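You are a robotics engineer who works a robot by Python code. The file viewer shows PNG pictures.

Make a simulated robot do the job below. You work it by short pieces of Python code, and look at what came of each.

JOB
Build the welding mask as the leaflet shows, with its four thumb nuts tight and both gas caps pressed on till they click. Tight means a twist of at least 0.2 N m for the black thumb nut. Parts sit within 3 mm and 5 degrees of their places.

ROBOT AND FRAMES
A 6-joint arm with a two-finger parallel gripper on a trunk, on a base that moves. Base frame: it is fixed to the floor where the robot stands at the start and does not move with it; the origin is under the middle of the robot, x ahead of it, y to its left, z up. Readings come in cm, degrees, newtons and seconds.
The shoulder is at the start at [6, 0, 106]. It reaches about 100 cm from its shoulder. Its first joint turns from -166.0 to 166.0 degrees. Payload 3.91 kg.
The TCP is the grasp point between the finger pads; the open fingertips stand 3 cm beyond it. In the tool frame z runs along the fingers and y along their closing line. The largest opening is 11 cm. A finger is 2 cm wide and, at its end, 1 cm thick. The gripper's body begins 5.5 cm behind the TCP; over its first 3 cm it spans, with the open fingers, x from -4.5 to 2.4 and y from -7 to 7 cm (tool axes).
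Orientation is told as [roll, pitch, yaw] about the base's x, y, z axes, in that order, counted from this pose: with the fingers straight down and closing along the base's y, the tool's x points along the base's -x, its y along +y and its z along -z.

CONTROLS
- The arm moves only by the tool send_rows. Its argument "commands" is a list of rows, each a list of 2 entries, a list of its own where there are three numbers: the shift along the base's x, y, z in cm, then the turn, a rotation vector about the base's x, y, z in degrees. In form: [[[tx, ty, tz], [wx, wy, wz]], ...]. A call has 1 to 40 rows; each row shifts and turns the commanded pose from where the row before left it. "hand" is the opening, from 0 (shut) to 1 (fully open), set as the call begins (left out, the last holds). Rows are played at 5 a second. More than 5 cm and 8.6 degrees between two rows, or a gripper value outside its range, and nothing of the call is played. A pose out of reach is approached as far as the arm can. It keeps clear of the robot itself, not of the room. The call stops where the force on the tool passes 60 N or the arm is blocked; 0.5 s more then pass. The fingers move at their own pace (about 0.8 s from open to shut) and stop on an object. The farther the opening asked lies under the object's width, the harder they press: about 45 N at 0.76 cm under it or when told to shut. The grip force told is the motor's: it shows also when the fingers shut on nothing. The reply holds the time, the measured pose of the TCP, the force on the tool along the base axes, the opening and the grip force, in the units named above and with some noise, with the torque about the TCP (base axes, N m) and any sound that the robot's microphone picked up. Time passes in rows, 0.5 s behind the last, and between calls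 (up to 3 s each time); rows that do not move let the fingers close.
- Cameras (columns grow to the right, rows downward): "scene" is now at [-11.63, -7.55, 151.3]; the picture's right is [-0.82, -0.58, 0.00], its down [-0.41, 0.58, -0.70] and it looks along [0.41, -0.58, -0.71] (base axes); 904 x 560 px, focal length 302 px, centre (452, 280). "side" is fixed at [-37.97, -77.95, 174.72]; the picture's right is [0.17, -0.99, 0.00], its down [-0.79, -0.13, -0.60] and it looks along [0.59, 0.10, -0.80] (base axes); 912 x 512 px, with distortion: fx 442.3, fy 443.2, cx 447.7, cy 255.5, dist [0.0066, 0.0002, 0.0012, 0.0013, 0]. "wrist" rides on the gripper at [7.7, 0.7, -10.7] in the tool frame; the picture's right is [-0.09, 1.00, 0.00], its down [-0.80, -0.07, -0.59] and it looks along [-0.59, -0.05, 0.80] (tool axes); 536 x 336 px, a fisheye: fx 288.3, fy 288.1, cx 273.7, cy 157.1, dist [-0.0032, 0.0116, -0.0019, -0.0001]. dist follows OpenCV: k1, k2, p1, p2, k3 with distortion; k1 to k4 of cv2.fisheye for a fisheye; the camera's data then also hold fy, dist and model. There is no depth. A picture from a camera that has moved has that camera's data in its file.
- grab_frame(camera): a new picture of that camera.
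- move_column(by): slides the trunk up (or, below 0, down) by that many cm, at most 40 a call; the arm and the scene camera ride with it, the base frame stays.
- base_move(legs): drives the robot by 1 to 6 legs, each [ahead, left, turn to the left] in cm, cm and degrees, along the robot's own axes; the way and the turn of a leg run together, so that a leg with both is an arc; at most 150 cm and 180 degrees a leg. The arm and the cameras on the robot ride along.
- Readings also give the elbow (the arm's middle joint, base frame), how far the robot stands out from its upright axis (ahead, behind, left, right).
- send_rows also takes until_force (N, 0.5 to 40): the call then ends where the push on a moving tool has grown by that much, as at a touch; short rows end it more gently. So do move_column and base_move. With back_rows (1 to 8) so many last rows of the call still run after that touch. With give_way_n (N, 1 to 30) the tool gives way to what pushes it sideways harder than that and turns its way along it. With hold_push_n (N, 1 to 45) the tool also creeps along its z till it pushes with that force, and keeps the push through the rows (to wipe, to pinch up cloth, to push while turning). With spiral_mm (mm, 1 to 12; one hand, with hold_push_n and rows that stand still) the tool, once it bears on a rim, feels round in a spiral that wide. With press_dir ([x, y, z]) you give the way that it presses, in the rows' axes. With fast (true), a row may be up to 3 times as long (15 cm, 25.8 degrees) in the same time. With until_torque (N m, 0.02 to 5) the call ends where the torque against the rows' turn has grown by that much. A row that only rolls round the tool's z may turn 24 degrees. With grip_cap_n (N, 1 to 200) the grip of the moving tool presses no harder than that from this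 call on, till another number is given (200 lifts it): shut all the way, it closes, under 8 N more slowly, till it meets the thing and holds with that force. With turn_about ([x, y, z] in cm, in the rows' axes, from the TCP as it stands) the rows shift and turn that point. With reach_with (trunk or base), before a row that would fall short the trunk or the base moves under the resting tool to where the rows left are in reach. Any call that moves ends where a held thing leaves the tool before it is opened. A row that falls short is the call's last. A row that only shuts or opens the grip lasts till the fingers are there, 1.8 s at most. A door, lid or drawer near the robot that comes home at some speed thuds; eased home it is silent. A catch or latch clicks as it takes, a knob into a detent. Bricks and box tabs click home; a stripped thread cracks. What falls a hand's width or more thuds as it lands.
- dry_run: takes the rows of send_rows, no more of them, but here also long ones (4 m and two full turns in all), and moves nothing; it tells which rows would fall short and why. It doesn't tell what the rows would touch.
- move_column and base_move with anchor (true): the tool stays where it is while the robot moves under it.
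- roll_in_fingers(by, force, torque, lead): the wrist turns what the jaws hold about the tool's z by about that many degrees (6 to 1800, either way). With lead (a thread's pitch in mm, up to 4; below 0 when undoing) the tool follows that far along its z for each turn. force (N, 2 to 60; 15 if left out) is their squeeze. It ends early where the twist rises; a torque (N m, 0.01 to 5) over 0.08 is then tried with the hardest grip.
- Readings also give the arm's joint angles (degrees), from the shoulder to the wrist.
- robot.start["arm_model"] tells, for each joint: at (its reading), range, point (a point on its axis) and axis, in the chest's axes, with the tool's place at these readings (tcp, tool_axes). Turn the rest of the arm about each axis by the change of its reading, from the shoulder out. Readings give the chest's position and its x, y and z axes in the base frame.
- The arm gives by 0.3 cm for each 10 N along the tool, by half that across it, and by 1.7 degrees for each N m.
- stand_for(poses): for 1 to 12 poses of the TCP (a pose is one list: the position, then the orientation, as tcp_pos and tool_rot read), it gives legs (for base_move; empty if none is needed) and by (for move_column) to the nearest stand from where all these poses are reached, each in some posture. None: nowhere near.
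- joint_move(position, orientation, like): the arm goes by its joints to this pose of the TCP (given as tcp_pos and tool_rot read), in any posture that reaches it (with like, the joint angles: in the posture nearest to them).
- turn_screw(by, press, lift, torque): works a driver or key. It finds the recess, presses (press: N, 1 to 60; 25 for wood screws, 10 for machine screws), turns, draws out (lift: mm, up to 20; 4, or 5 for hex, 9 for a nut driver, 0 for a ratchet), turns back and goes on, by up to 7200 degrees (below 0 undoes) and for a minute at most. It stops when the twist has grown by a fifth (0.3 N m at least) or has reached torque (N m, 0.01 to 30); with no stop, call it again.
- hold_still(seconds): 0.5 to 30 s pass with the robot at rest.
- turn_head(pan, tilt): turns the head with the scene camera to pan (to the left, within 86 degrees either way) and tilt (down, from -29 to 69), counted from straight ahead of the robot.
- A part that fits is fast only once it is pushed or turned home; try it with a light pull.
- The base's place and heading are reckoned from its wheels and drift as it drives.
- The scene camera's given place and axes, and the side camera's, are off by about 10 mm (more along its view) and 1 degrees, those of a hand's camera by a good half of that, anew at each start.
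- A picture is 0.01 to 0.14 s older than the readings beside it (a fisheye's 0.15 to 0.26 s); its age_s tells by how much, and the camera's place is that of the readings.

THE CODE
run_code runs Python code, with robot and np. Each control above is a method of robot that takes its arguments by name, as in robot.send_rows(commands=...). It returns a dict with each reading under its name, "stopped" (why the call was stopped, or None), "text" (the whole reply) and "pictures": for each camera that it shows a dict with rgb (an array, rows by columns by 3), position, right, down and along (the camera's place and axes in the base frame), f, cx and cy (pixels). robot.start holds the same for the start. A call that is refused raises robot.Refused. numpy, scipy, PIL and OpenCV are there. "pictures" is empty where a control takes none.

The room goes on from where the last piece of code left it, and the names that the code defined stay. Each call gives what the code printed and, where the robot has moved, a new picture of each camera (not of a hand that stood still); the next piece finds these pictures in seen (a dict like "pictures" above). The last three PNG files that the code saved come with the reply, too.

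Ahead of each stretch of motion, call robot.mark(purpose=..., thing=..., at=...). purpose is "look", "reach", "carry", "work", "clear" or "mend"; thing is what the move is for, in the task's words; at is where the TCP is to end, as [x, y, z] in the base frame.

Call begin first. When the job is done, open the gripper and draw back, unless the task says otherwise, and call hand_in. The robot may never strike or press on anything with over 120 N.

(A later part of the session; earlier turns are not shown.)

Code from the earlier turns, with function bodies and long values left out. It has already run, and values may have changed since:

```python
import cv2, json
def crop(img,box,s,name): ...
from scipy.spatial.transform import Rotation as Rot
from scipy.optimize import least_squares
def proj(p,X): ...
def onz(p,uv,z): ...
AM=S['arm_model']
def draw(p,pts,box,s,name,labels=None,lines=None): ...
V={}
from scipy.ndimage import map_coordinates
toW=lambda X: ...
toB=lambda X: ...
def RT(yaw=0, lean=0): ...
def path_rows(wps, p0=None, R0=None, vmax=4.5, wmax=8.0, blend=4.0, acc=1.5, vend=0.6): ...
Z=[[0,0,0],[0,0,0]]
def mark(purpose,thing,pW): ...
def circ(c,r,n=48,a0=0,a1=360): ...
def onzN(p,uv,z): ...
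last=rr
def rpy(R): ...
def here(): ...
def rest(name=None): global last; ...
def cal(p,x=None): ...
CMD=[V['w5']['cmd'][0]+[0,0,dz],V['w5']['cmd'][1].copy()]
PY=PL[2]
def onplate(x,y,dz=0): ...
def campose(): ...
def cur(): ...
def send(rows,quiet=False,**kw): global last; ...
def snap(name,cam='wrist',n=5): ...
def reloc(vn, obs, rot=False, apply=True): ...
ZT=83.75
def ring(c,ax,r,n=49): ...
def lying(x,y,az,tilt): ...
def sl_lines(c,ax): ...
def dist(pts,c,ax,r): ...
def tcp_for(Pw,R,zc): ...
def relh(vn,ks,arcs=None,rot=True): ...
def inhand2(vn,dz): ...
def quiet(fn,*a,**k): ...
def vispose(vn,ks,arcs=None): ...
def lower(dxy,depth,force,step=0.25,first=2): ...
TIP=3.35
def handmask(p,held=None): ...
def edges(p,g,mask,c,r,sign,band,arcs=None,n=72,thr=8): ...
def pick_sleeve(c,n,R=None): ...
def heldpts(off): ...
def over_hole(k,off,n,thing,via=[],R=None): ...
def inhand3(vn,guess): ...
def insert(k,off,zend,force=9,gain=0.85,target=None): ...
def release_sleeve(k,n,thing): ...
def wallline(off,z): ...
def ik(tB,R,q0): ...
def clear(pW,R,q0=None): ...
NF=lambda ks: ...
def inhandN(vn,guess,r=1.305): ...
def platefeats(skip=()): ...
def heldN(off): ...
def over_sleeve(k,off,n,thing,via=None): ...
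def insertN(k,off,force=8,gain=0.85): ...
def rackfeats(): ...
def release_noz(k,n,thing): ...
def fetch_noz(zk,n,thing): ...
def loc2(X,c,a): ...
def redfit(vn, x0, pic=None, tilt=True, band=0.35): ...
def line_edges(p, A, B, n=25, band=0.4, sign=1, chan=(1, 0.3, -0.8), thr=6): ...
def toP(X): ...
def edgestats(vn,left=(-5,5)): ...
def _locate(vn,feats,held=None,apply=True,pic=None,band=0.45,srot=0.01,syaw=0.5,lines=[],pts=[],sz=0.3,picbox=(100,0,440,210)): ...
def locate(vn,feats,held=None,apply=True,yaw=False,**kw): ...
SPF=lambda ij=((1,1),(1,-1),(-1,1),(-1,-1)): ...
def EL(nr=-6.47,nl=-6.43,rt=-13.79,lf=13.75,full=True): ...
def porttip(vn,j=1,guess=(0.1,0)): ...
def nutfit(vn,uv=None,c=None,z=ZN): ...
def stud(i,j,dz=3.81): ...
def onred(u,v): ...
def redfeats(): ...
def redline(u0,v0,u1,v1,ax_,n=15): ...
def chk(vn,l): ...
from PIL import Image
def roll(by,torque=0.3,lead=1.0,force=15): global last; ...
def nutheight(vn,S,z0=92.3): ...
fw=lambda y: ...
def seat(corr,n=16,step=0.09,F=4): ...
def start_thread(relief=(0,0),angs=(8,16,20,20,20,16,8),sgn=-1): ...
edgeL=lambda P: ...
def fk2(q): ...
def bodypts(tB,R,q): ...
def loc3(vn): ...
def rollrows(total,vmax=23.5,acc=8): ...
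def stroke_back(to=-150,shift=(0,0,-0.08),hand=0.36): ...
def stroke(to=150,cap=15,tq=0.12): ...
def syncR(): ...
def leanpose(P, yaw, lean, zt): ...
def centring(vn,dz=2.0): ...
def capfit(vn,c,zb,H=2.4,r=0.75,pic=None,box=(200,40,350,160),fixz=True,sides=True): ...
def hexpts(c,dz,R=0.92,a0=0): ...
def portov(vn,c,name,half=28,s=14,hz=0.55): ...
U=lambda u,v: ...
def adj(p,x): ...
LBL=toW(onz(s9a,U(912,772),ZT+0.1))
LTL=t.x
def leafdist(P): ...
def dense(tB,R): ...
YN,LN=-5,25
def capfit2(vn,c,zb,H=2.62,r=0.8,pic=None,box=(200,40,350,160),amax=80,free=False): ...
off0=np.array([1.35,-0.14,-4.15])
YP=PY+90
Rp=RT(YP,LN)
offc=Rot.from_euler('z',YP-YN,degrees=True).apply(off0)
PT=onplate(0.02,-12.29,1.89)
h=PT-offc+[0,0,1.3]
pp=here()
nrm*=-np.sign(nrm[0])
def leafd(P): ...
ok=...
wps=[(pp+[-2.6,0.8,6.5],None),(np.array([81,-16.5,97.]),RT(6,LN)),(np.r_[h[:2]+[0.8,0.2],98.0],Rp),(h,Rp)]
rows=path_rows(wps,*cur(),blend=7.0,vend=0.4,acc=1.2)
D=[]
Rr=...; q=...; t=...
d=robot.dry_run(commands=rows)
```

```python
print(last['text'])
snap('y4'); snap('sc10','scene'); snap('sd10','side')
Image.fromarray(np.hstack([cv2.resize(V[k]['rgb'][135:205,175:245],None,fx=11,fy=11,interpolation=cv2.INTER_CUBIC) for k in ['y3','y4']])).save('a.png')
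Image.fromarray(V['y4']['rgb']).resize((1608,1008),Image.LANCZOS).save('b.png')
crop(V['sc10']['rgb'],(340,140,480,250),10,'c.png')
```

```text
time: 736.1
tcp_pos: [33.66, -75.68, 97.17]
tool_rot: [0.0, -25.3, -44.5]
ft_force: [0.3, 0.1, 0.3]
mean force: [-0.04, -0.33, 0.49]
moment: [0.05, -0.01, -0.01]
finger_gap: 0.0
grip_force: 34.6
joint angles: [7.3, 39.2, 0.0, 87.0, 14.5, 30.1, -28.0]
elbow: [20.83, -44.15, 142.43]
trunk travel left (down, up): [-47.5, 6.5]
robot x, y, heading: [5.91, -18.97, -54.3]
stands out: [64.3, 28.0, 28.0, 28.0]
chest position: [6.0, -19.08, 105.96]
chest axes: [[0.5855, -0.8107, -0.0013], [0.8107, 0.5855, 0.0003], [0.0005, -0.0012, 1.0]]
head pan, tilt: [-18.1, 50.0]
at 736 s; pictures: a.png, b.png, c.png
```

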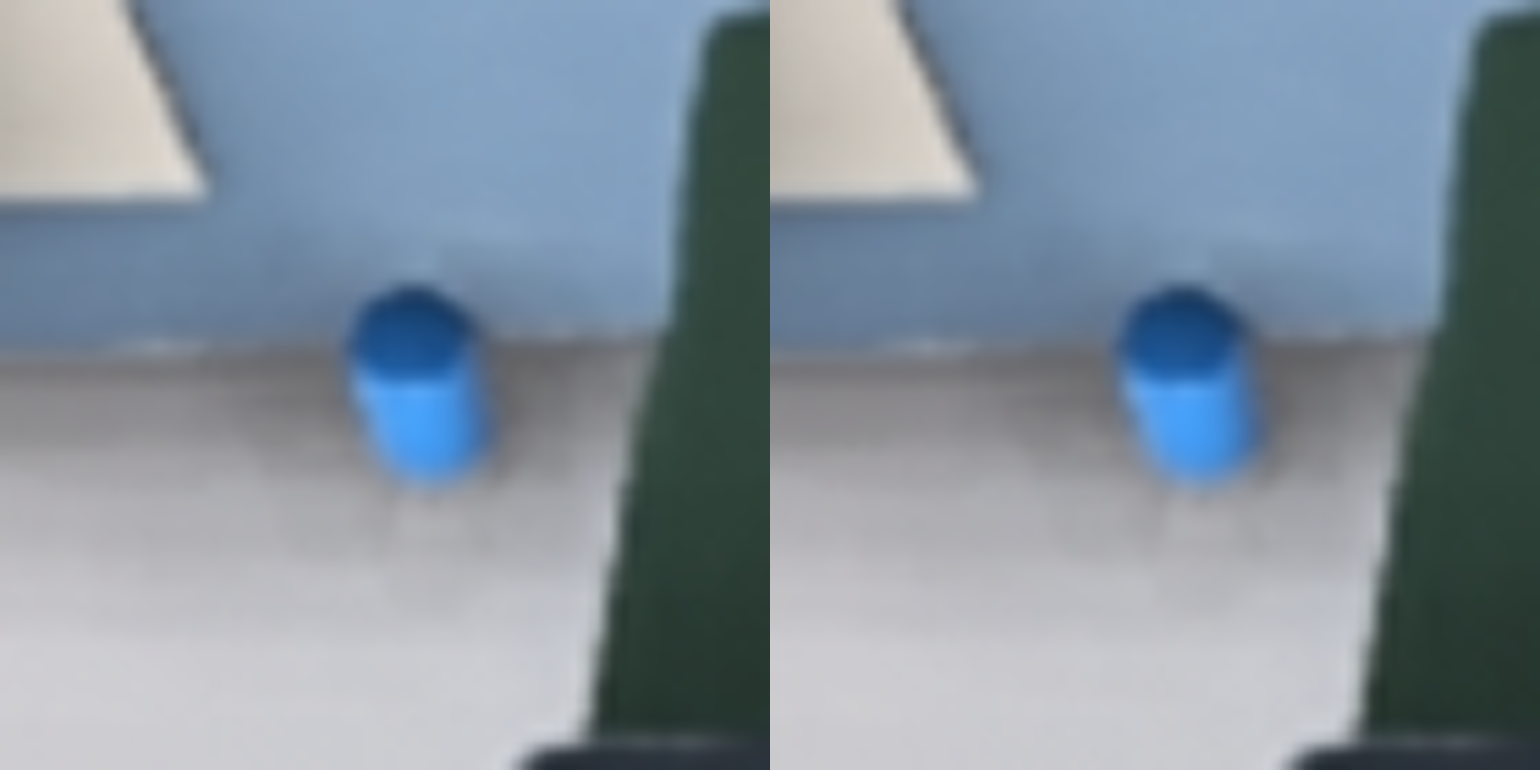

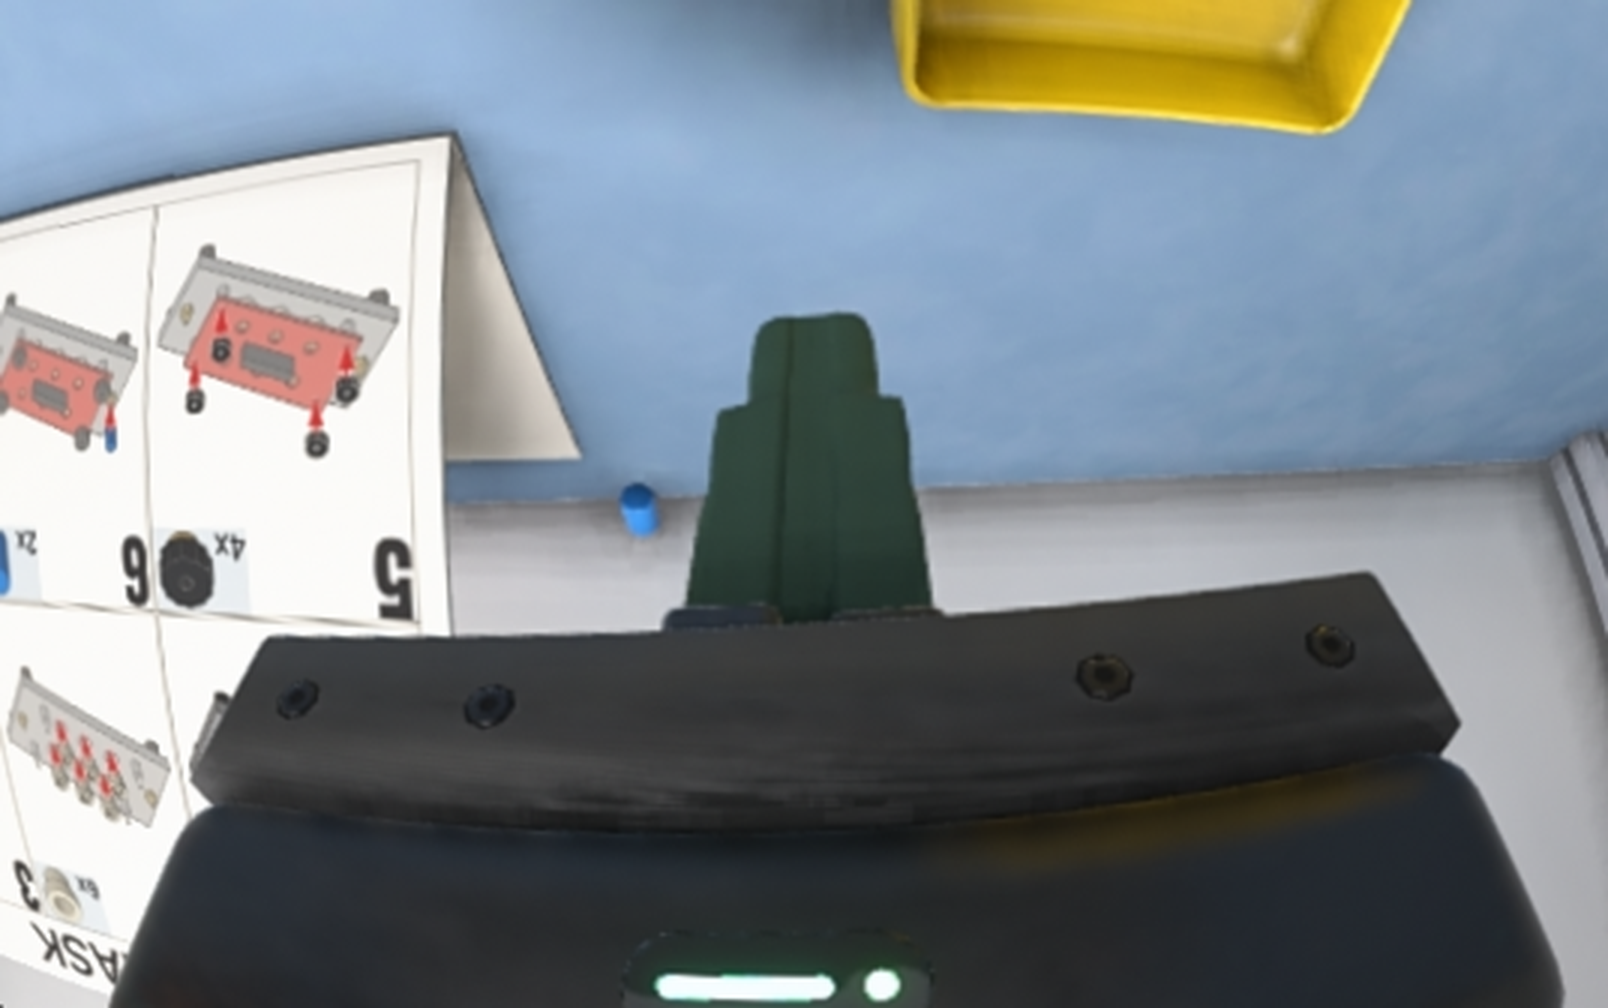

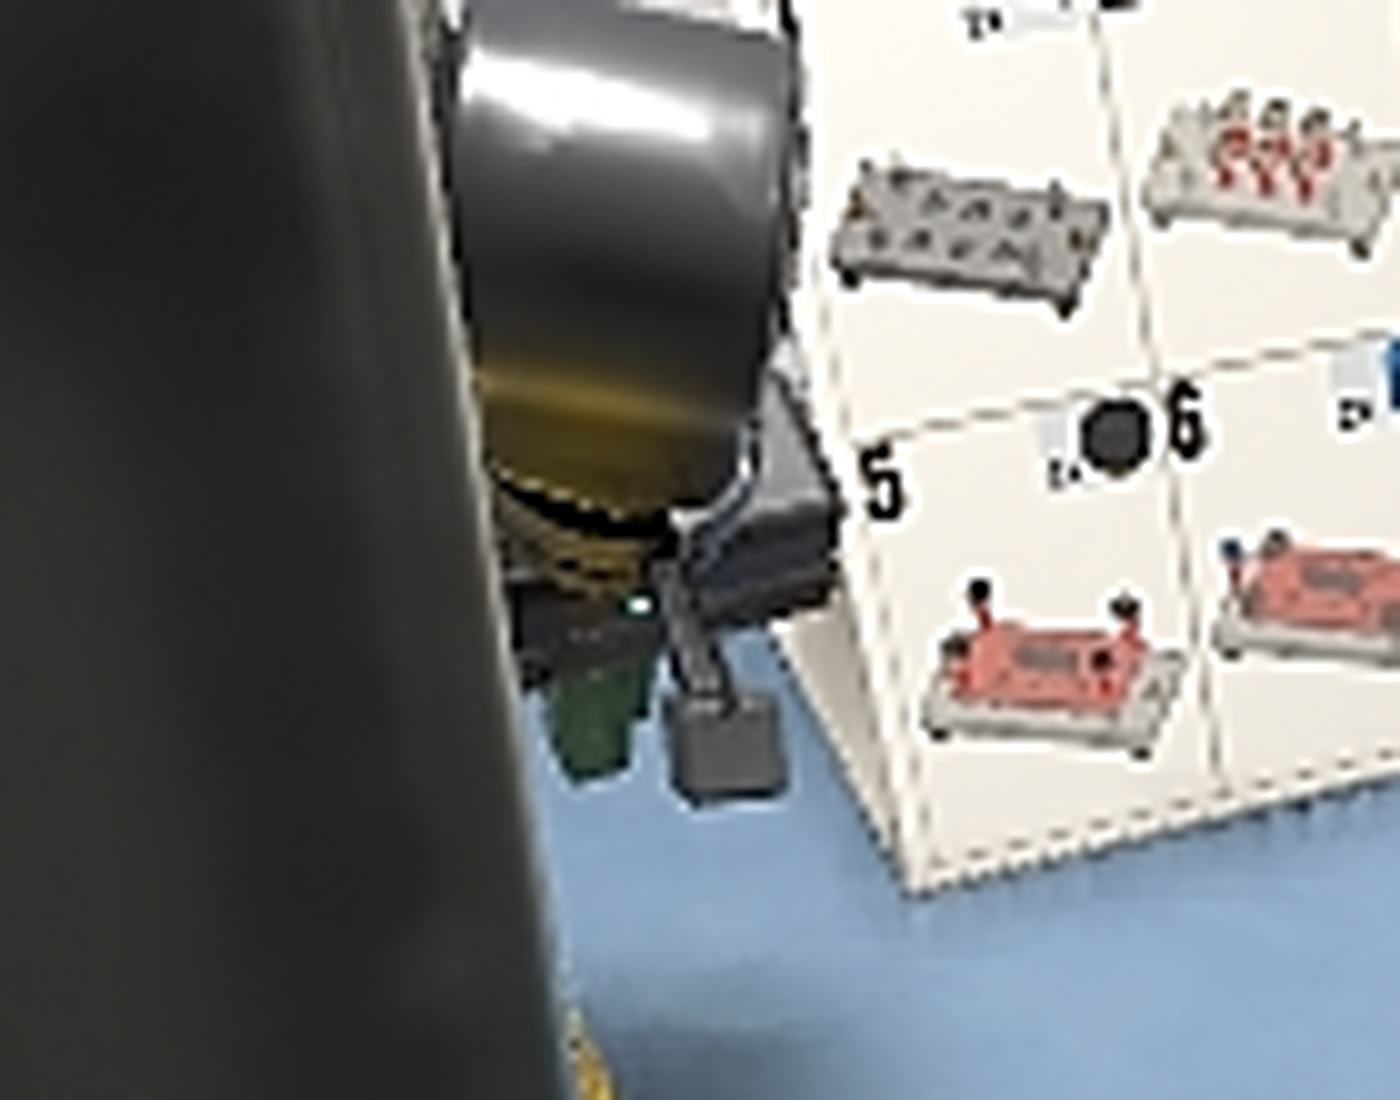

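```python
last=robot.hold_still(seconds=1.0); print([l for l in last['text'].split('\n') if 'heard' in l])
t2,R2=campose(); CMD[0]=(t2+np.array(last['tcp_pos']))/2-toB(np.array([-0.15,0.08,0.15])); syncR(); print(here())
snap('y5',n=12)
p=cal(V['y5'])
E=toW(onzN(p,np.array([[160,166.7],[190,166.0],[225,165.3],[330,161.5],[420,157.3],[510,154]]),ZT)); print(E, E[:,0]+0.094*E[:,1])
print('leaflet',toW(onz(p,(193,152.3),ZT+0.3)),toW(onz(p,(151.3,44.5),ZT+0.2)))
print('cap lowest',toW(onz(p,(212.2,161.0),ZT)))
crop(p['rgb'],(195,152,231,188),28,'a.png')
```

```text
[]
R [  0.09 -25.31   9.06]
[ 80.92 -17.98  97.07]
[[109.47 -32.84  83.75]
 [109.09 -27.87  83.75]
 [108.74 -22.4   83.75]
 [107.27  -6.56  83.75]
 [105.66   8.86  83.75]
 [103.91  31.46  83.75]] [106.39 106.47 106.63 106.65 106.49 106.87]
leaflet [104.23 -26.56  84.05] [ 85.35 -27.59  83.95]
cap lowest [107.36 -24.21  83.75]
at 737 s; pictures: scene, wrist, side, a.png
```

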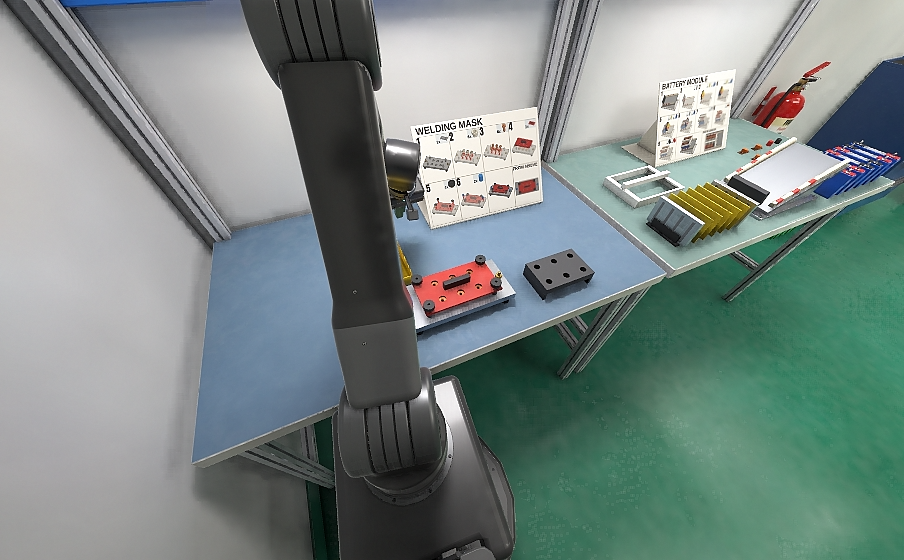

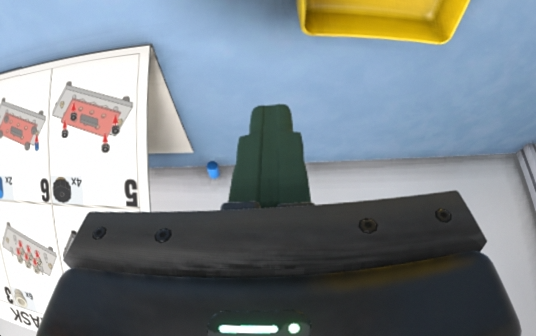

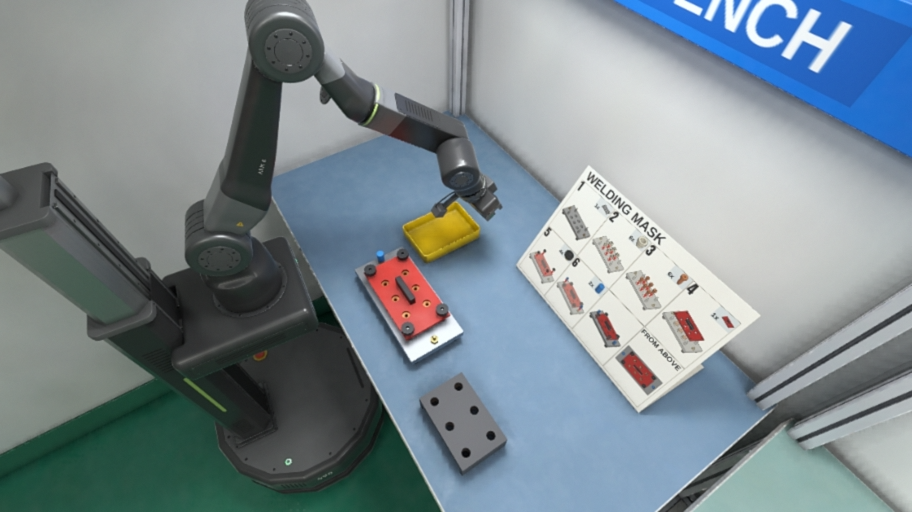

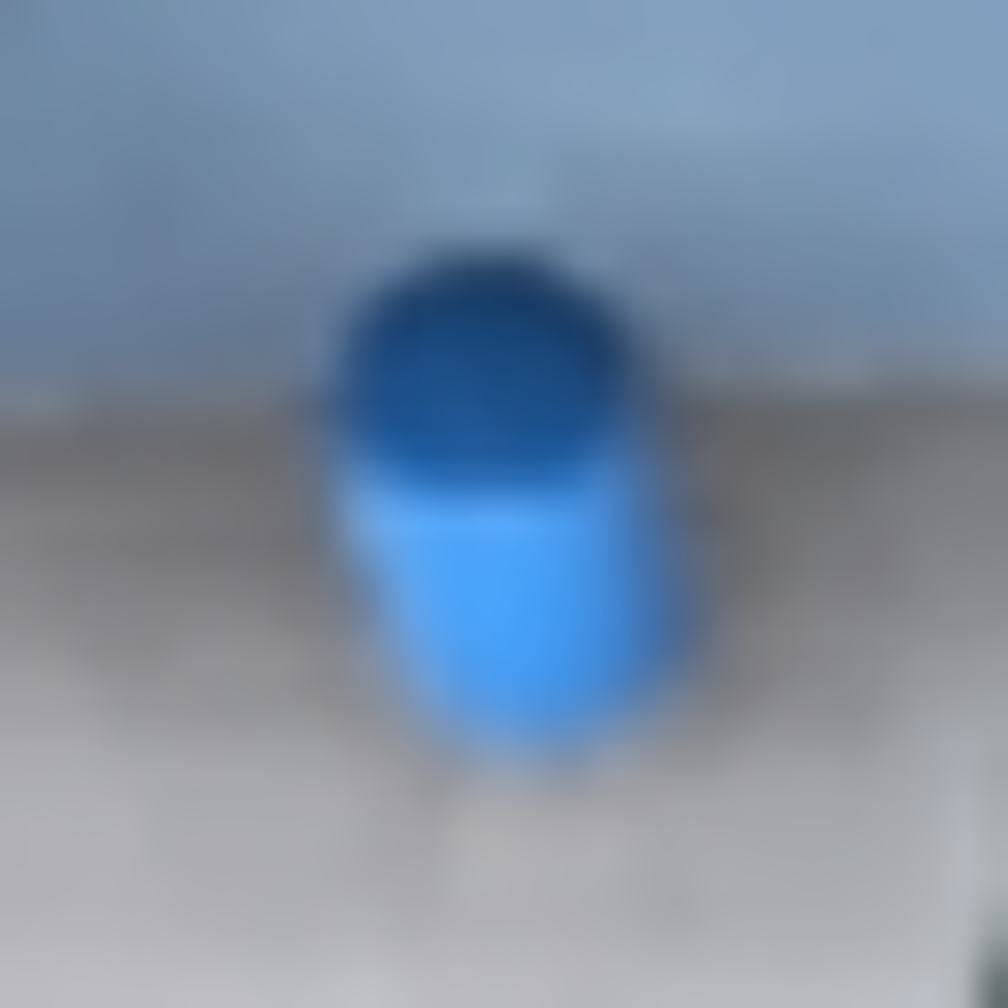

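```python
print(np.array(AM['range']))
import matplotlib
def prof(vn,Y):
    p=cal(V[vn]); ds=np.linspace(-1,6,71); g=p['rgb'].astype(np.float32).mean(2); out=[]
    for dy in np.linspace(-1.5,1.5,7):
        X=np.c_[106.55-0.094*(Y+dy)+ds,np.full(71,Y+dy),np.full(71,ZT)]; uv=proj(p,toB(X)); out.append(map_coordinates(g,[uv[:,1],uv[:,0]],order=1))
    cam=toW(p['position']); el=np.degrees(np.arctan2(cam[2]-ZT,106.55-0.094*cam[1]-cam[0]))
    return ds,np.mean(out,0),el
for vn,Y in (('w1',-2),('w1',20),('w2',20),('w2',0),('y1',-8),('y2',-8),('x1',12),('x2',12),('y5',5)):
    ds,v,el=prof(vn,Y); print(vn,round(el),np.round(v[10::3]).astype(int))
Image.fromarray(np.hstack([cv2.resize(V['w1']['rgb'][70:190,456:536],None,fx=8,fy=8,interpolation=cv2.INTER_CUBIC),cv2.resize(V['y5']['rgb'][110:230,456:536],None,fx=8,fy=8,interpolation=cv2.INTER_CUBIC)])).save('a.png')
crop(V['sd9']['rgb'],(700,330,860,470),9,'b.png')
```

```text
[[-164.  164.]
 [ -84.  118.]
 [   0.    0.]
 [   2.  152.]
 [-164.  164.]
 [-115.  115.]
 [-172.  172.]]
Traceback (most recent call last):
  File "code157", line 2, in <module>
    import matplotlib
ModuleNotFoundError: No module named 'matplotlib'
at 737 s; pictures: none, as the robot has not moved
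```

```python
def prof(vn,Y):
    p=cal(V[vn]); ds=np.linspace(-1,6,71); g=p['rgb'].astype(np.float32).mean(2); out=[]
    for dy in np.linspace(-1.5,1.5,7):
        X=np.c_[106.55-0.094*(Y+dy)+ds,np.full(71,Y+dy),np.full(71,ZT)]; uv=proj(p,toB(X)); out.append(map_coordinates(g,[uv[:,1],uv[:,0]],order=1))
    cam=toW(p['position']); el=np.degrees(np.arctan2(cam[2]-ZT,106.55-0.094*cam[1]-cam[0]))
    return ds,np.mean(out,0),el
for vn,Y in (('w1',-2),('w1',20),('w2',20),('w2',0),('y1',-8),('y2',-8),('x1',12),('x2',12),('y5',5)):
    ds,v,el=prof(vn,Y); print(vn,round(el),np.round(v[10::3]).astype(int))
Image.fromarray(np.hstack([cv2.resize(V['w1']['rgb'][70:190,456:536],None,fx=8,fy=8,interpolation=cv2.INTER_CUBIC),cv2.resize(V['y5']['rgb'][110:230,456:536],None,fx=8,fy=8,interpolation=cv2.INTER_CUBIC)])).save('a.png')
crop(V['sd9']['rgb'],(700,330,860,470),9,'b.png')
```

```text
w1 43 [141 111 111 113 122 126 133 144 150 152 160 165 167 168 172 176 176 176 178 178 179]
w1 43 [ 90  84  82  84  89  92  94 107 114 115 122 129 130 133 129 127 127 126 118 116 113]
w2 37 [ 85  86  82  82  85  89  91  93 103 109 111 115 120 123 124 128 129 128 127 128 130]
w2 37 [138 111 112 116 120 126 128 134 145 147 149 156 160 161 163 166 168 167 168 169 170]
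y1 40 [132 103 101 107 109 115 125 129 134 141 146 152 154 156 158 159 161 162 162 162 163]
y2 36 [123  99 102 106 110 113 122 128 130 135 140 145 150 152 155 157 158 158 159 161 162]
x1 58 [104  96 100 109 119 140 151 157 163 168 172 175 177 177 179 182 185 186 186 186 186]
x2 52 [ 94  94 102 108 115 133 143 147 150 156 160 162 164 166 166 167 168 169 172 174 175]
y5 27 [126 122 124 129 133 134 134 137 141 146 151 155 159 163 166 168 170 171 172 174 177]
at 737 s; pictures: a.png, b.png
```

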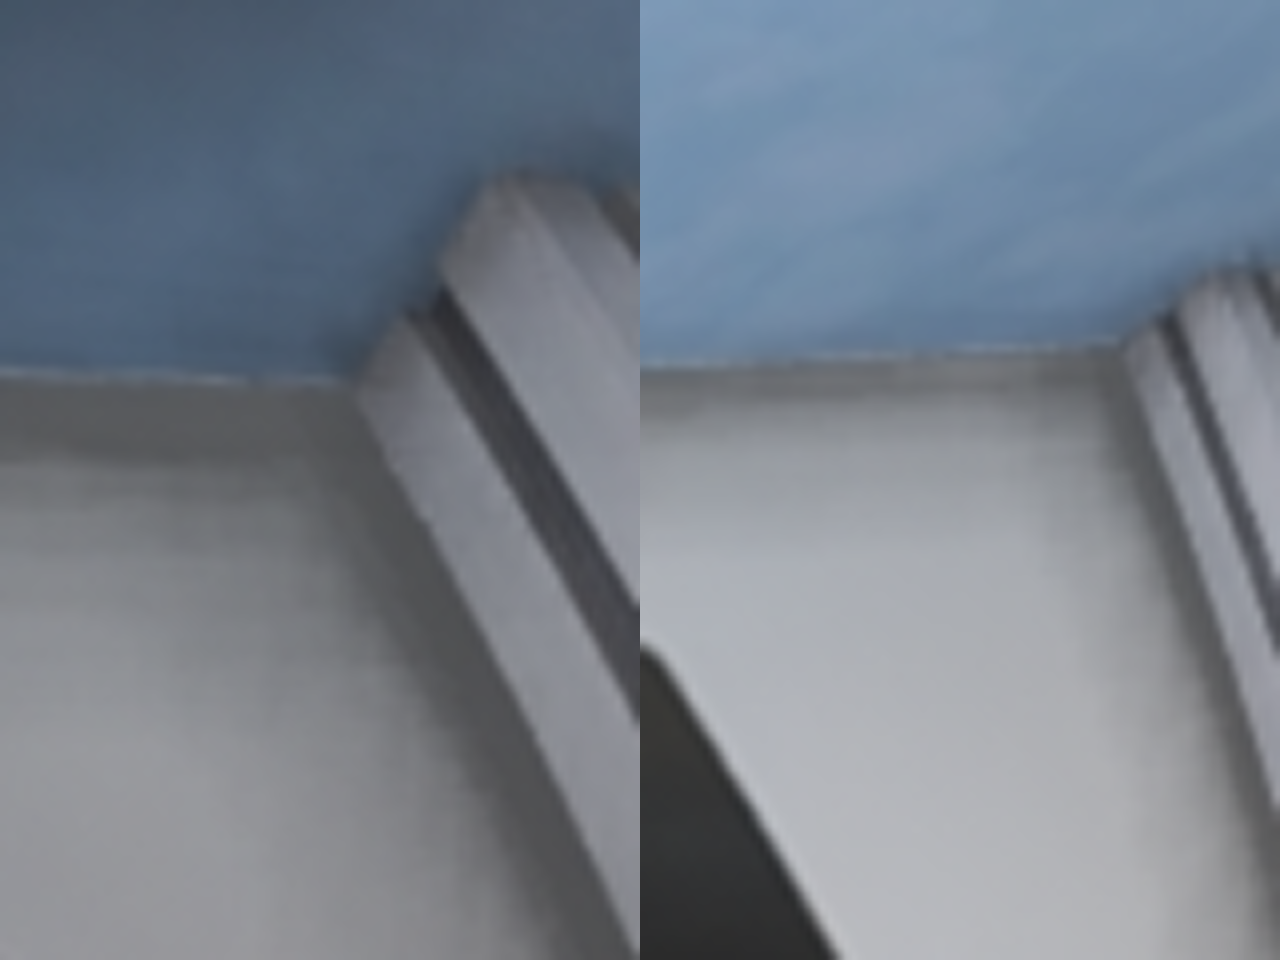

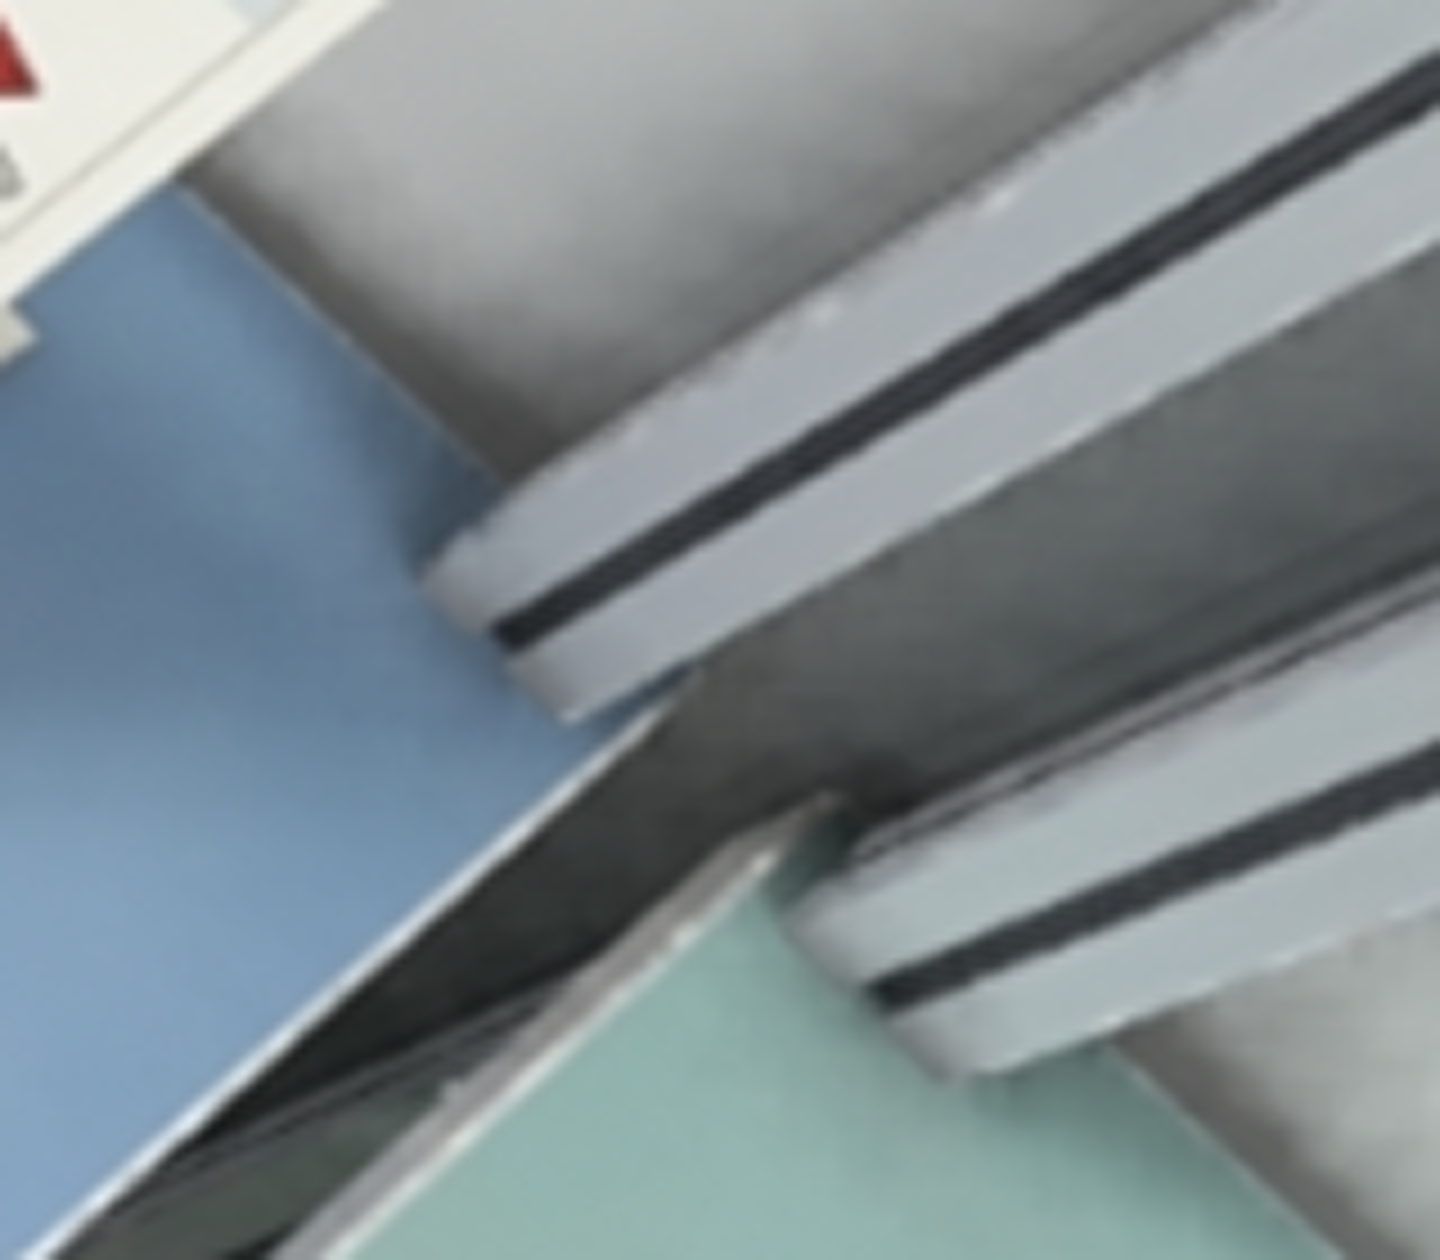

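```python
CL=2.7
def cylpts(x,n=48,r=0.8,L=CL):
    # x: near-end centre X,Y, yaw, pitch ; rests on the bench
    a=np.array([np.cos(np.radians(x[3]))*np.cos(np.radians(x[2])),np.cos(np.radians(x[3]))*np.sin(np.radians(x[2])),np.sin(np.radians(x[3]))])
    u=np.cross([0,0,1.],a); u/=np.linalg.norm(u); w=np.cross(a,u); c=np.array([x[0],x[1],ZT+r*w[2]+(x[4] if len(x)>4 else 0)])
    t=np.linspace(0,2*np.pi,n); ring=np.outer(np.cos(t),u)+np.outer(np.sin(t),w)
    return c+r*ring, c+a*L+r*ring, c, a
def cylfit(vn,x0,box,pic,fixpitch=True,s=24,held=None):
    p=cal(V[vn]); x0=np.array(x0,float); x1,y1,x2,y2=box; img=p['rgb'][y1:y2,x1:x2].astype(np.float32)
    sat=(img[...,2]-img[...,0])/(img[...,2]+img[...,0]+20); al=np.clip((sat-0.16)/(0.48-0.16),0,1)
    def rend(x):
        A,B,_,_=cylpts(x); uv=(proj(p,toB(np.r_[A,B]))+0.5-[x1,y1])*8-0.5
        m=np.zeros(((y2-y1)*8,(x2-x1)*8),np.uint8); cv2.fillConvexPoly(m,cv2.convexHull(np.round(uv*16).astype(np.int32)),255,cv2.LINE_AA,4)
        return cv2.resize(cv2.GaussianBlur(m.astype(np.float32)/255,(0,0),6),(x2-x1,y2-y1),interpolation=cv2.INTER_AREA)
    from scipy.optimize import minimize
    k=3 if fixpitch else 4; sc=np.array([0.3,0.1,5,5])[:k]
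    f=lambda d:((rend(np.r_[x0[:k]+d*sc,x0[k:]])-al)**2).sum()
    o=minimize(f,np.zeros(k),method='Nelder-Mead',options=dict(initial_simplex=np.r_[np.zeros((1,k)),np.eye(k)],xatol=0.01,fatol=0.001)); x=np.r_[x0[:k]+o.x*sc,x0[k:]]
    A,B,_,_=cylpts(x); draw(p,None,box,s,pic,lines=[toB(A),toB(B)]); print(' fit',x,round(o.fun,2),'near end from edge',x[0]+0.094*x[1]-106.55); return x
x=cylfit('y5',[107.4,-24.2,0,0],(195,152,228,188),'a.png')
x=cylfit('y5',[107.4,-24.2,0,5],(195,152,228,188),'b.png',fixpitch=False)
```

```text
fit [107.19 -24.21  -0.17   0.  ] 3.81 near end from edge -1.6404868341198267
 fit [107.37 -24.23  -0.47  -3.98] 2.22 near end from edge -1.4564228728719968
at 737 s; pictures: a.png, b.png
```

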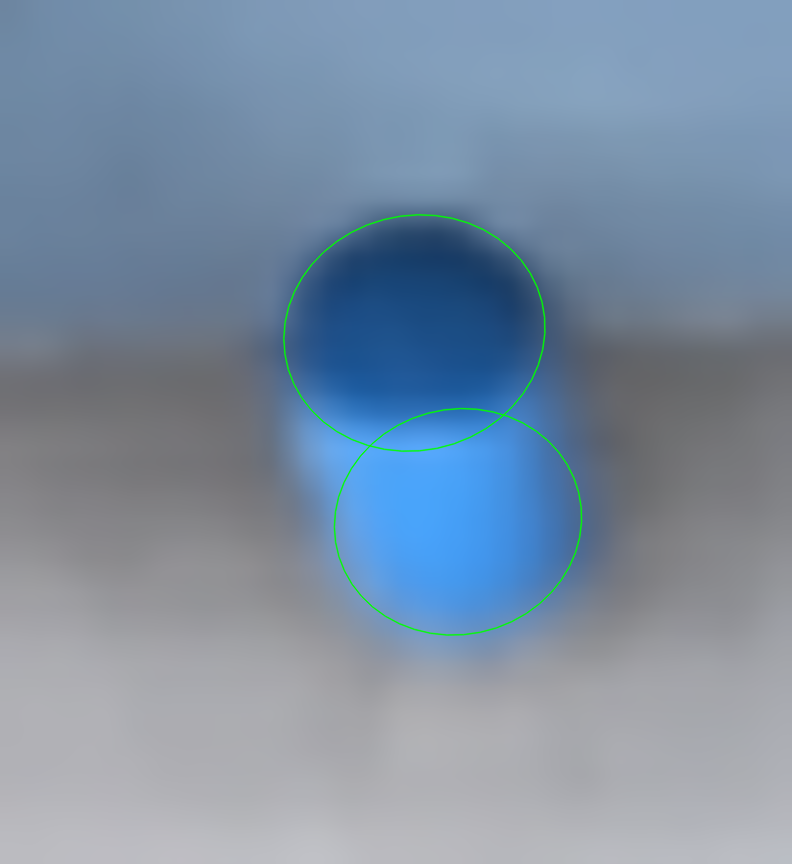

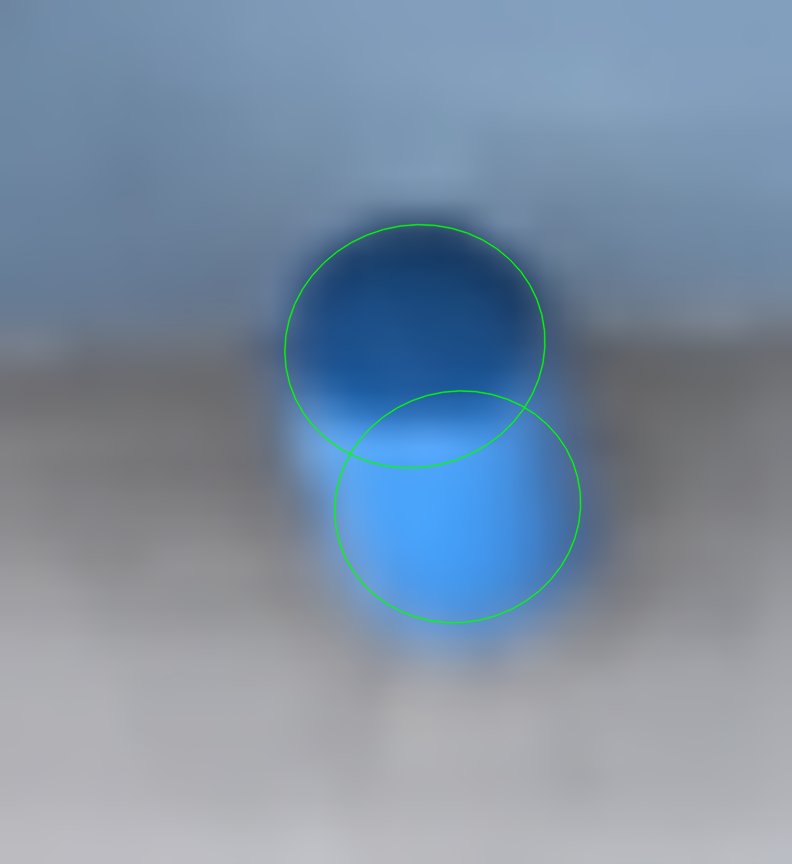

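```python
LBL=np.array([85.25,-27.6,83.9]); LTL=np.array([99.7,-26.7,110.4]); LBK=np.array([104.2,-26.5,84.05])
def RF(psi,th,phi=0):
    # camera on top, fingers forward at heading psi, th from straight down, rolled by phi so that the wrist goes left
    Rr=Rot.from_rotvec(toB(fw(psi))*np.radians(-phi)).as_matrix(); return Rr@RT(psi+180,-th)
def grid(xs,ys,zs): return np.array([[x,y,z] for x in xs for y in ys for z in zs],float)
ls=np.linspace
def handpts(gap):
    H={}
    H['fing']=np.r_[grid(ls(-1.15,0.85,3),[s*(gap/2+t) for s in(-1,1) for t in(0,1.0)],ls(TIP,0.5,4)),grid((-1.3,1.0),[s*(gap/2+t) for s in(-1,1) for t in(0,1.4)],ls(0.5,-5,4))]
    H['body']=np.r_[grid(ls(-2.7,2.7,4),ls(-7.2,7.2,9),ls(-5.2,-11,5)),grid([-4.8],ls(-2.6,2.6,3),ls(-5.2,-11,4))]
    H['flange']=np.array([[4*np.cos(a),4*np.sin(a),z] for a in ls(0,6.28,16) for z in ls(-11,-18,6)])
    H['camera']=grid(ls(4,10.5,4),(-1.5,3),ls(-9,-14,3))
    return H
def allpts(pW,R,gap,q0):
    tB=toB(pW); q,e=ik(tB,R,q0); P={k:toW(tB+v@R.T) for k,v in handpts(gap).items()}; BP=bodypts(tB,R,q); P['wrist']=np.r_[BP['wrist'],(BP['wrist'][:16]+BP['wrist'][16:])/2]; P['forearm']=BP['forearm']; return q,e,P
def check(pW,R,gap,q0):
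    q,e,P=allpts(pW,R,gap,q0)
    return dict(q=q,e=round(e,2),leaf={k:round(float(leafd(v)),1) for k,v in P.items()},edge={k:round(float((106.55-0.094*v[:,1]-v[:,0]).min()),2) for k,v in P.items() if k in('fing','body','camera')},z={k:round(float(v[:,2].min()-ZT),2) for k,v in P.items() if k in('fing','body','camera')})
def pinchpose(psi,th,phi,capc,capyaw,over=0.5,m=0.2,gap=3.0):
    R=RF(psi,th,phi); F=toW(handpts(gap)['fing']@R.T); yW=toW(R[:,1]); A=capc+0.8*fw(capyaw)
    def res(t):
        Q=F+t; return [(Q[:,0]+0.094*Q[:,1]-106.55).max()-over,Q[:,2].min()-ZT-m,(A-t)@yW]
    return least_squares(res,A+[-2,0,2]).x,R
capc=np.array([107.3,-24.22,ZT+0.8]); qf=[2,70,0,45,-5,20,-160]
for psi,th,phi in ((-8,45,3),(-12,45,0),(-12,45,3),(-15,45,0),(-10,50,0),(-12,50,3),(-10,55,0),(-10,60,0)):
    g,R=pinchpose(psi,th,phi,capc,0); c_=check(g,R,3.0,qf)
    A=np.array([(R.T@toB(capc+s_*fw(0)-g)) for s_ in (0.1,1,2)])
    print(psi,th,phi,g,np.round(c_['q']),c_['e'],c_['leaf'],c_['edge'],c_['z'],'cap in tool (x,z)',np.round(A[:,[0,2]],2).tolist())
```

```text
-8 45 3 [105.82 -23.76  87.26] [   6.   72.    0.   50.  -13.   13. -169.] 0.0 {'fing': 11.0, 'body': 4.0, 'flange': 1.7, 'camera': 4.3, 'wrist': 0.7, 'forearm': 9.7} {'fing': -0.5, 'body': 2.95, 'camera': 1.41} {'fing': 0.2, 'body': 3.65, 'camera': 12.61} cap in tool (x,z) [[-0.77, 3.07], [-0.14, 3.7], [0.57, 4.39]]
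-12 45 0 [105.68 -23.71  87.13] [   6.   72.    0.   51.  -18.   12. -159.] 0.0 {'fing': 10.9, 'body': 3.8, 'flange': 1.9, 'camera': 4.1, 'wrist': 0.9, 'forearm': 9.7} {'fing': -0.5, 'body': 2.63, 'camera': 1.63} {'fing': 0.2, 'body': 3.66, 'camera': 12.57} cap in tool (x,z) [[-0.56, 3.09], [0.06, 3.71], [0.75, 4.4]]
-12 45 3 [105.7  -23.56  87.26] [   6.   72.    0.   53.  -31.   12. -147.] 0.0 {'fing': 10.9, 'body': 3.7, 'flange': 2.7, 'camera': 4.5, 'wrist': 1.5, 'forearm': 9.4} {'fing': -0.5, 'body': 2.52, 'camera': 1.39} {'fing': 0.2, 'body': 3.65, 'camera': 12.61} cap in tool (x,z) [[-0.65, 3.2], [-0.02, 3.81], [0.68, 4.5]]
-15 45 0 [105.59 -23.55  87.13] [   6.   72.    0.   53.  -32.   11. -143.] 0.0 {'fing': 10.8, 'body': 3.6, 'flange': 2.7, 'camera': 4.3, 'wrist': 1.5, 'forearm': 9.4} {'fing': -0.5, 'body': 2.32, 'camera': 1.65} {'fing': 0.2, 'body': 3.66, 'camera': 12.57} cap in tool (x,z) [[-0.47, 3.18], [0.15, 3.8], [0.83, 4.48]]
-10 50 0 [105.61 -23.78  86.98] [   7.   72.    0.   56.  -32.    2. -147.] 0.13 {'fing': 10.9, 'body': 4.0, 'flange': 1.6, 'camera': 3.6, 'wrist': 0.7, 'forearm': 8.1} {'fing': -0.5, 'body': 3.44, 'camera': 2.92} {'fing': 0.2, 'body': 2.9, 'camera': 12.08} cap in tool (x,z) [[-0.68, 2.98], [-0.11, 3.66], [0.52, 4.41]]
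-12 50 3 [105.55 -23.54  87.11] [  16.   72.    0.   56. -151.   -2.  -34.] 0.06 {'fing': 10.8, 'body': 3.6, 'flange': 2.8, 'camera': 4.2, 'wrist': 2.2, 'forearm': 1.7} {'fing': -0.5, 'body': 3.12, 'camera': 2.68} {'fing': 0.2, 'body': 2.89, 'camera': 12.12} cap in tool (x,z) [[-0.72, 3.14], [-0.15, 3.81], [0.49, 4.55]]
-10 55 0 [105.49 -23.76  86.81] [   7.   72.    0.   53.    8.   -1. -186.] 0.77 {'fing': 11.0, 'body': 4.0, 'flange': 1.9, 'camera': 3.2, 'wrist': 0.5, 'forearm': 8.6} {'fing': -0.5, 'body': 4.0, 'camera': 4.2} {'fing': 0.2, 'body': 2.11, 'camera': 11.5} cap in tool (x,z) [[-0.73, 2.91], [-0.22, 3.63], [0.34, 4.44]]
-10 60 0 [105.39 -23.74  86.62] [   7.   72.    0.   53.   24.   -6. -202.] 0.0 {'fing': 11.1, 'body': 4.2, 'flange': 2.1, 'camera': 2.7, 'wrist': 1.3, 'forearm': 8.4} {'fing': -0.5, 'body': 4.52, 'camera': 5.45} {'fing': 0.2, 'body': 1.31, 'camera': 10.84} cap in tool (x,z) [[-0.76, 2.82], [-0.32, 3.58], [0.17, 4.44]]
at 737 s; pictures: none, as the robot has not moved
```

```python
def RU(psi,th,phi=0):
    Rr=Rot.from_rotvec(toB(fw(psi))*np.radians(-phi)).as_matrix(); return Rr@RT(psi,th)
def handpts(gap):
    H={}
    H['fing']=np.r_[grid(ls(-1.15,0.85,3),[s*(gap/2+t) for s in(-1,1) for t in(0,0.5)],[TIP]),grid(ls(-1.15,0.85,3),[s*(gap/2+t) for s in(-1,1) for t in(0,0.9)],ls(TIP-0.25,0.5,4)),grid((-1.3,1.0),[s*(gap/2+t) for s in(-1,1) for t in(0,1.4)],ls(0.5,-5,4))]
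    H['body']=np.r_[grid(ls(-2.7,2.5,4),ls(-7.1,7.1,9),ls(-5.2,-11,5)),grid([-4.7],ls(-2.6,2.6,3),ls(-5.2,-11,4))]
    H['flange']=np.array([[4*np.cos(a),4*np.sin(a),z] for a in ls(0,6.28,16) for z in ls(-11,-18,6)])
    H['camera']=grid(ls(4,10.5,4),(-1.5,3),ls(-9,-14,3))
    return H
def pinchpose(psi,th,phi,capc,capyaw,over=0.6,m=0.08,gap=2.4,bover=0.3):
    R=RU(psi,th,phi); Hh=handpts(gap); F=toW(Hh['fing']@R.T); Bd=toW(Hh['body']@R.T); yW=toW(R[:,1]); A=capc+0.8*fw(capyaw)
    def res(t):
        Q=F+t; B_=Bd+t; return [max((Q[:,0]+0.094*Q[:,1]-106.55).max()-over,(B_[:,0]+0.094*B_[:,1]-106.55).max()-bover),Q[:,2].min()-ZT-m,(A-t)@yW]
    return least_squares(res,A+[-2,0,2]).x,R
def contact(g,R,capc,capyaw):
    ss=ls(0.1,2.6,126); A=toB(capc+np.outer(ss,fw(capyaw))-g)@R; dep=np.minimum(np.minimum(A[:,0]+1.15,0.85-A[:,0]),TIP-A[:,2]); ok=dep>0
    return (round(ss[ok].min(),2),round(ss[ok].max(),2),round(dep.max(),2)) if ok.any() else None
qf=[2,70,0,45,-5,40,0]
for th in (25,30,35):
  for psi in (0,-4,-8):
    for phi in (4,8,12):
        g,R=pinchpose(psi,th,phi,capc,0); c_=check(g,R,2.4,qf)
        print(th,psi,phi,np.round(g,1),np.round(c_['q'])[[3,4,5]],c_['e'],'leaf',c_['leaf']['body'],c_['leaf']['flange'],c_['leaf']['wrist'],c_['leaf']['camera'],'edge',c_['edge']['fing'],c_['edge']['body'],contact(g,R,capc,0))
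```

```text
25 0 4 [106.8 -24.   87.3] [26. -1. 50.] 0.0 leaf 6.4 1.5 0.3 2.3 edge -0.55 -0.3 (np.float64(0.1), np.float64(1.38), np.float64(0.45))
25 0 8 [106.7 -23.8  87.4] [28. -6. 48.] 0.0 leaf 6.1 2.3 0.9 3.1 edge -0.49 -0.3 (np.float64(0.1), np.float64(1.08), np.float64(0.37))
25 0 12 [106.6 -23.6  87.5] [ 30. -12.  46.] 0.0 leaf 5.9 3.3 2.0 3.7 edge -0.43 -0.3 (np.float64(0.1), np.float64(0.78), np.float64(0.28))
25 -4 4 [106.6 -23.9  87.3] [27. -3. 49.] 0.0 leaf 5.9 1.8 0.4 3.4 edge -0.44 -0.3 (np.float64(0.1), np.float64(1.16), np.float64(0.45))
25 -4 8 [106.5 -23.7  87.4] [29. -9. 48.] 0.0 leaf 5.7 2.7 1.4 4.1 edge -0.34 -0.3 (np.float64(0.1), np.float64(0.82), np.float64(0.3))
25 -4 12 [106.4 -23.5  87.5] [ 31. -15.  47.] 0.0 leaf 5.5 3.9 2.5 4.7 edge -0.23 -0.3 (np.float64(0.1), np.float64(0.44), np.float64(0.15))
25 -8 4 [106.4 -23.8  87.3] [28. -6. 49.] 0.0 leaf 5.4 2.1 0.9 4.5 edge -0.33 -0.3 (np.float64(0.1), np.float64(0.94), np.float64(0.35))
25 -8 8 [106.2 -23.5  87.4] [ 30. -11.  48.] 0.0 leaf 5.2 3.3 1.9 5.2 edge -0.18 -0.3 (np.float64(0.1), np.float64(0.52), np.float64(0.18))
25 -8 12 [106.1 -23.3  87.5] [ 32. -17.  48.] 0.0 leaf 5.0 4.5 3.1 5.8 edge -0.04 -0.3 (np.float64(0.1), np.float64(0.1), np.float64(0.0))
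30 0 4 [106.6 -24.   87.3] [32.  1. 41.] 0.0 leaf 5.9 1.0 0.4 2.2 edge -0.6 0.46 (np.float64(0.1), np.float64(1.26), np.float64(0.44))
30 0 8 [106.6 -23.8  87.4] [34. -6. 39.] 0.0 leaf 5.7 1.7 0.6 2.9 edge -0.6 0.4 (np.float64(0.1), np.float64(1.06), np.float64(0.36))
30 0 12 [106.6 -23.6  87.4] [ 36. -12.  37.] 0.0 leaf 5.6 2.8 1.6 3.6 edge -0.6 0.34 (np.float64(0.1), np.float64(0.86), np.float64(0.27))
30 -4 4 [106.5 -23.9  87.3] [34. -3. 40.] 0.0 leaf 5.5 1.3 0.3 3.4 edge -0.6 0.34 (np.float64(0.1), np.float64(1.16), np.float64(0.44))
30 -4 8 [106.5 -23.7  87.4] [35. -9. 39.] 0.0 leaf 5.4 2.4 1.2 4.1 edge -0.6 0.24 (np.float64(0.1), np.float64(0.96), np.float64(0.35))
30 -4 12 [106.5 -23.5  87.4] [ 37. -16.  38.] 0.0 leaf 5.3 3.6 2.2 4.6 edge -0.6 0.13 (np.float64(0.1), np.float64(0.74), np.float64(0.26))
30 -8 4 [106.4 -23.8  87.3] [34. -7. 40.] 0.0 leaf 5.1 1.9 0.8 4.5 edge -0.6 0.22 (np.float64(0.1), np.float64(1.06), np.float64(0.43))
30 -8 8 [106.4 -23.6  87.4] [ 35. -13.  39.] 0.0 leaf 5.1 3.2 1.7 5.2 edge -0.6 0.07 (np.float64(0.1), np.float64(0.84), np.float64(0.34))
30 -8 12 [106.5 -23.4  87.4] [ 37. -20.  39.] 0.0 leaf 5.0 4.4 2.8 5.7 edge -0.6 -0.07 (np.float64(0.1), np.float64(0.62), np.float64(0.25))
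35 0 4 [106.4 -24.   87.2] [38.  2. 33.] 0.0 leaf 5.5 0.4 0.6 2.2 edge -0.6 1.25 (np.float64(0.1), np.float64(1.18), np.float64(0.43))
35 0 8 [106.4 -23.8  87.3] [40. -5. 30.] 0.0 leaf 5.3 1.3 0.6 2.8 edge -0.6 1.19 (np.float64(0.1), np.float64(1.0), np.float64(0.34))
35 0 12 [106.4 -23.6  87.3] [ 42. -13.  28.] 0.0 leaf 5.2 2.6 1.4 3.4 edge -0.6 1.14 (np.float64(0.1), np.float64(0.84), np.float64(0.27))
35 -4 4 [106.3 -23.9  87.2] [39. -3. 31.] 0.0 leaf 5.1 1.1 0.5 3.4 edge -0.6 1.13 (np.float64(0.1), np.float64(1.06), np.float64(0.43))
35 -4 8 [106.3 -23.7  87.3] [ 41. -11.  30.] 0.0 leaf 5.0 2.2 1.1 4.0 edge -0.6 1.03 (np.float64(0.1), np.float64(0.9), np.float64(0.34))
35 -4 12 [106.3 -23.5  87.3] [ 43. -19.  29.] 0.0 leaf 4.8 3.4 2.0 4.5 edge -0.6 0.93 (np.float64(0.1), np.float64(0.72), np.float64(0.26))
35 -8 4 [106.2 -23.8  87.2] [40. -8. 31.] 0.0 leaf 4.8 1.8 0.9 4.6 edge -0.6 1.0 (np.float64(0.1), np.float64(0.96), np.float64(0.42))
35 -8 8 [106.2 -23.6  87.3] [ 42. -16.  30.] 0.0 leaf 4.6 3.0 1.8 5.2 edge -0.6 0.85 (np.float64(0.1), np.float64(0.78), np.float64(0.34))
35 -8 12 [106.3 -23.4  87.3] [ 43. -24.  30.] 0.0 leaf 4.6 4.2 2.8 5.6 edge -0.6 0.71 (np.float64(0.1), np.float64(0.6), np.float64(0.25))
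at 737 s; pictures: none, as the robot has not moved
```

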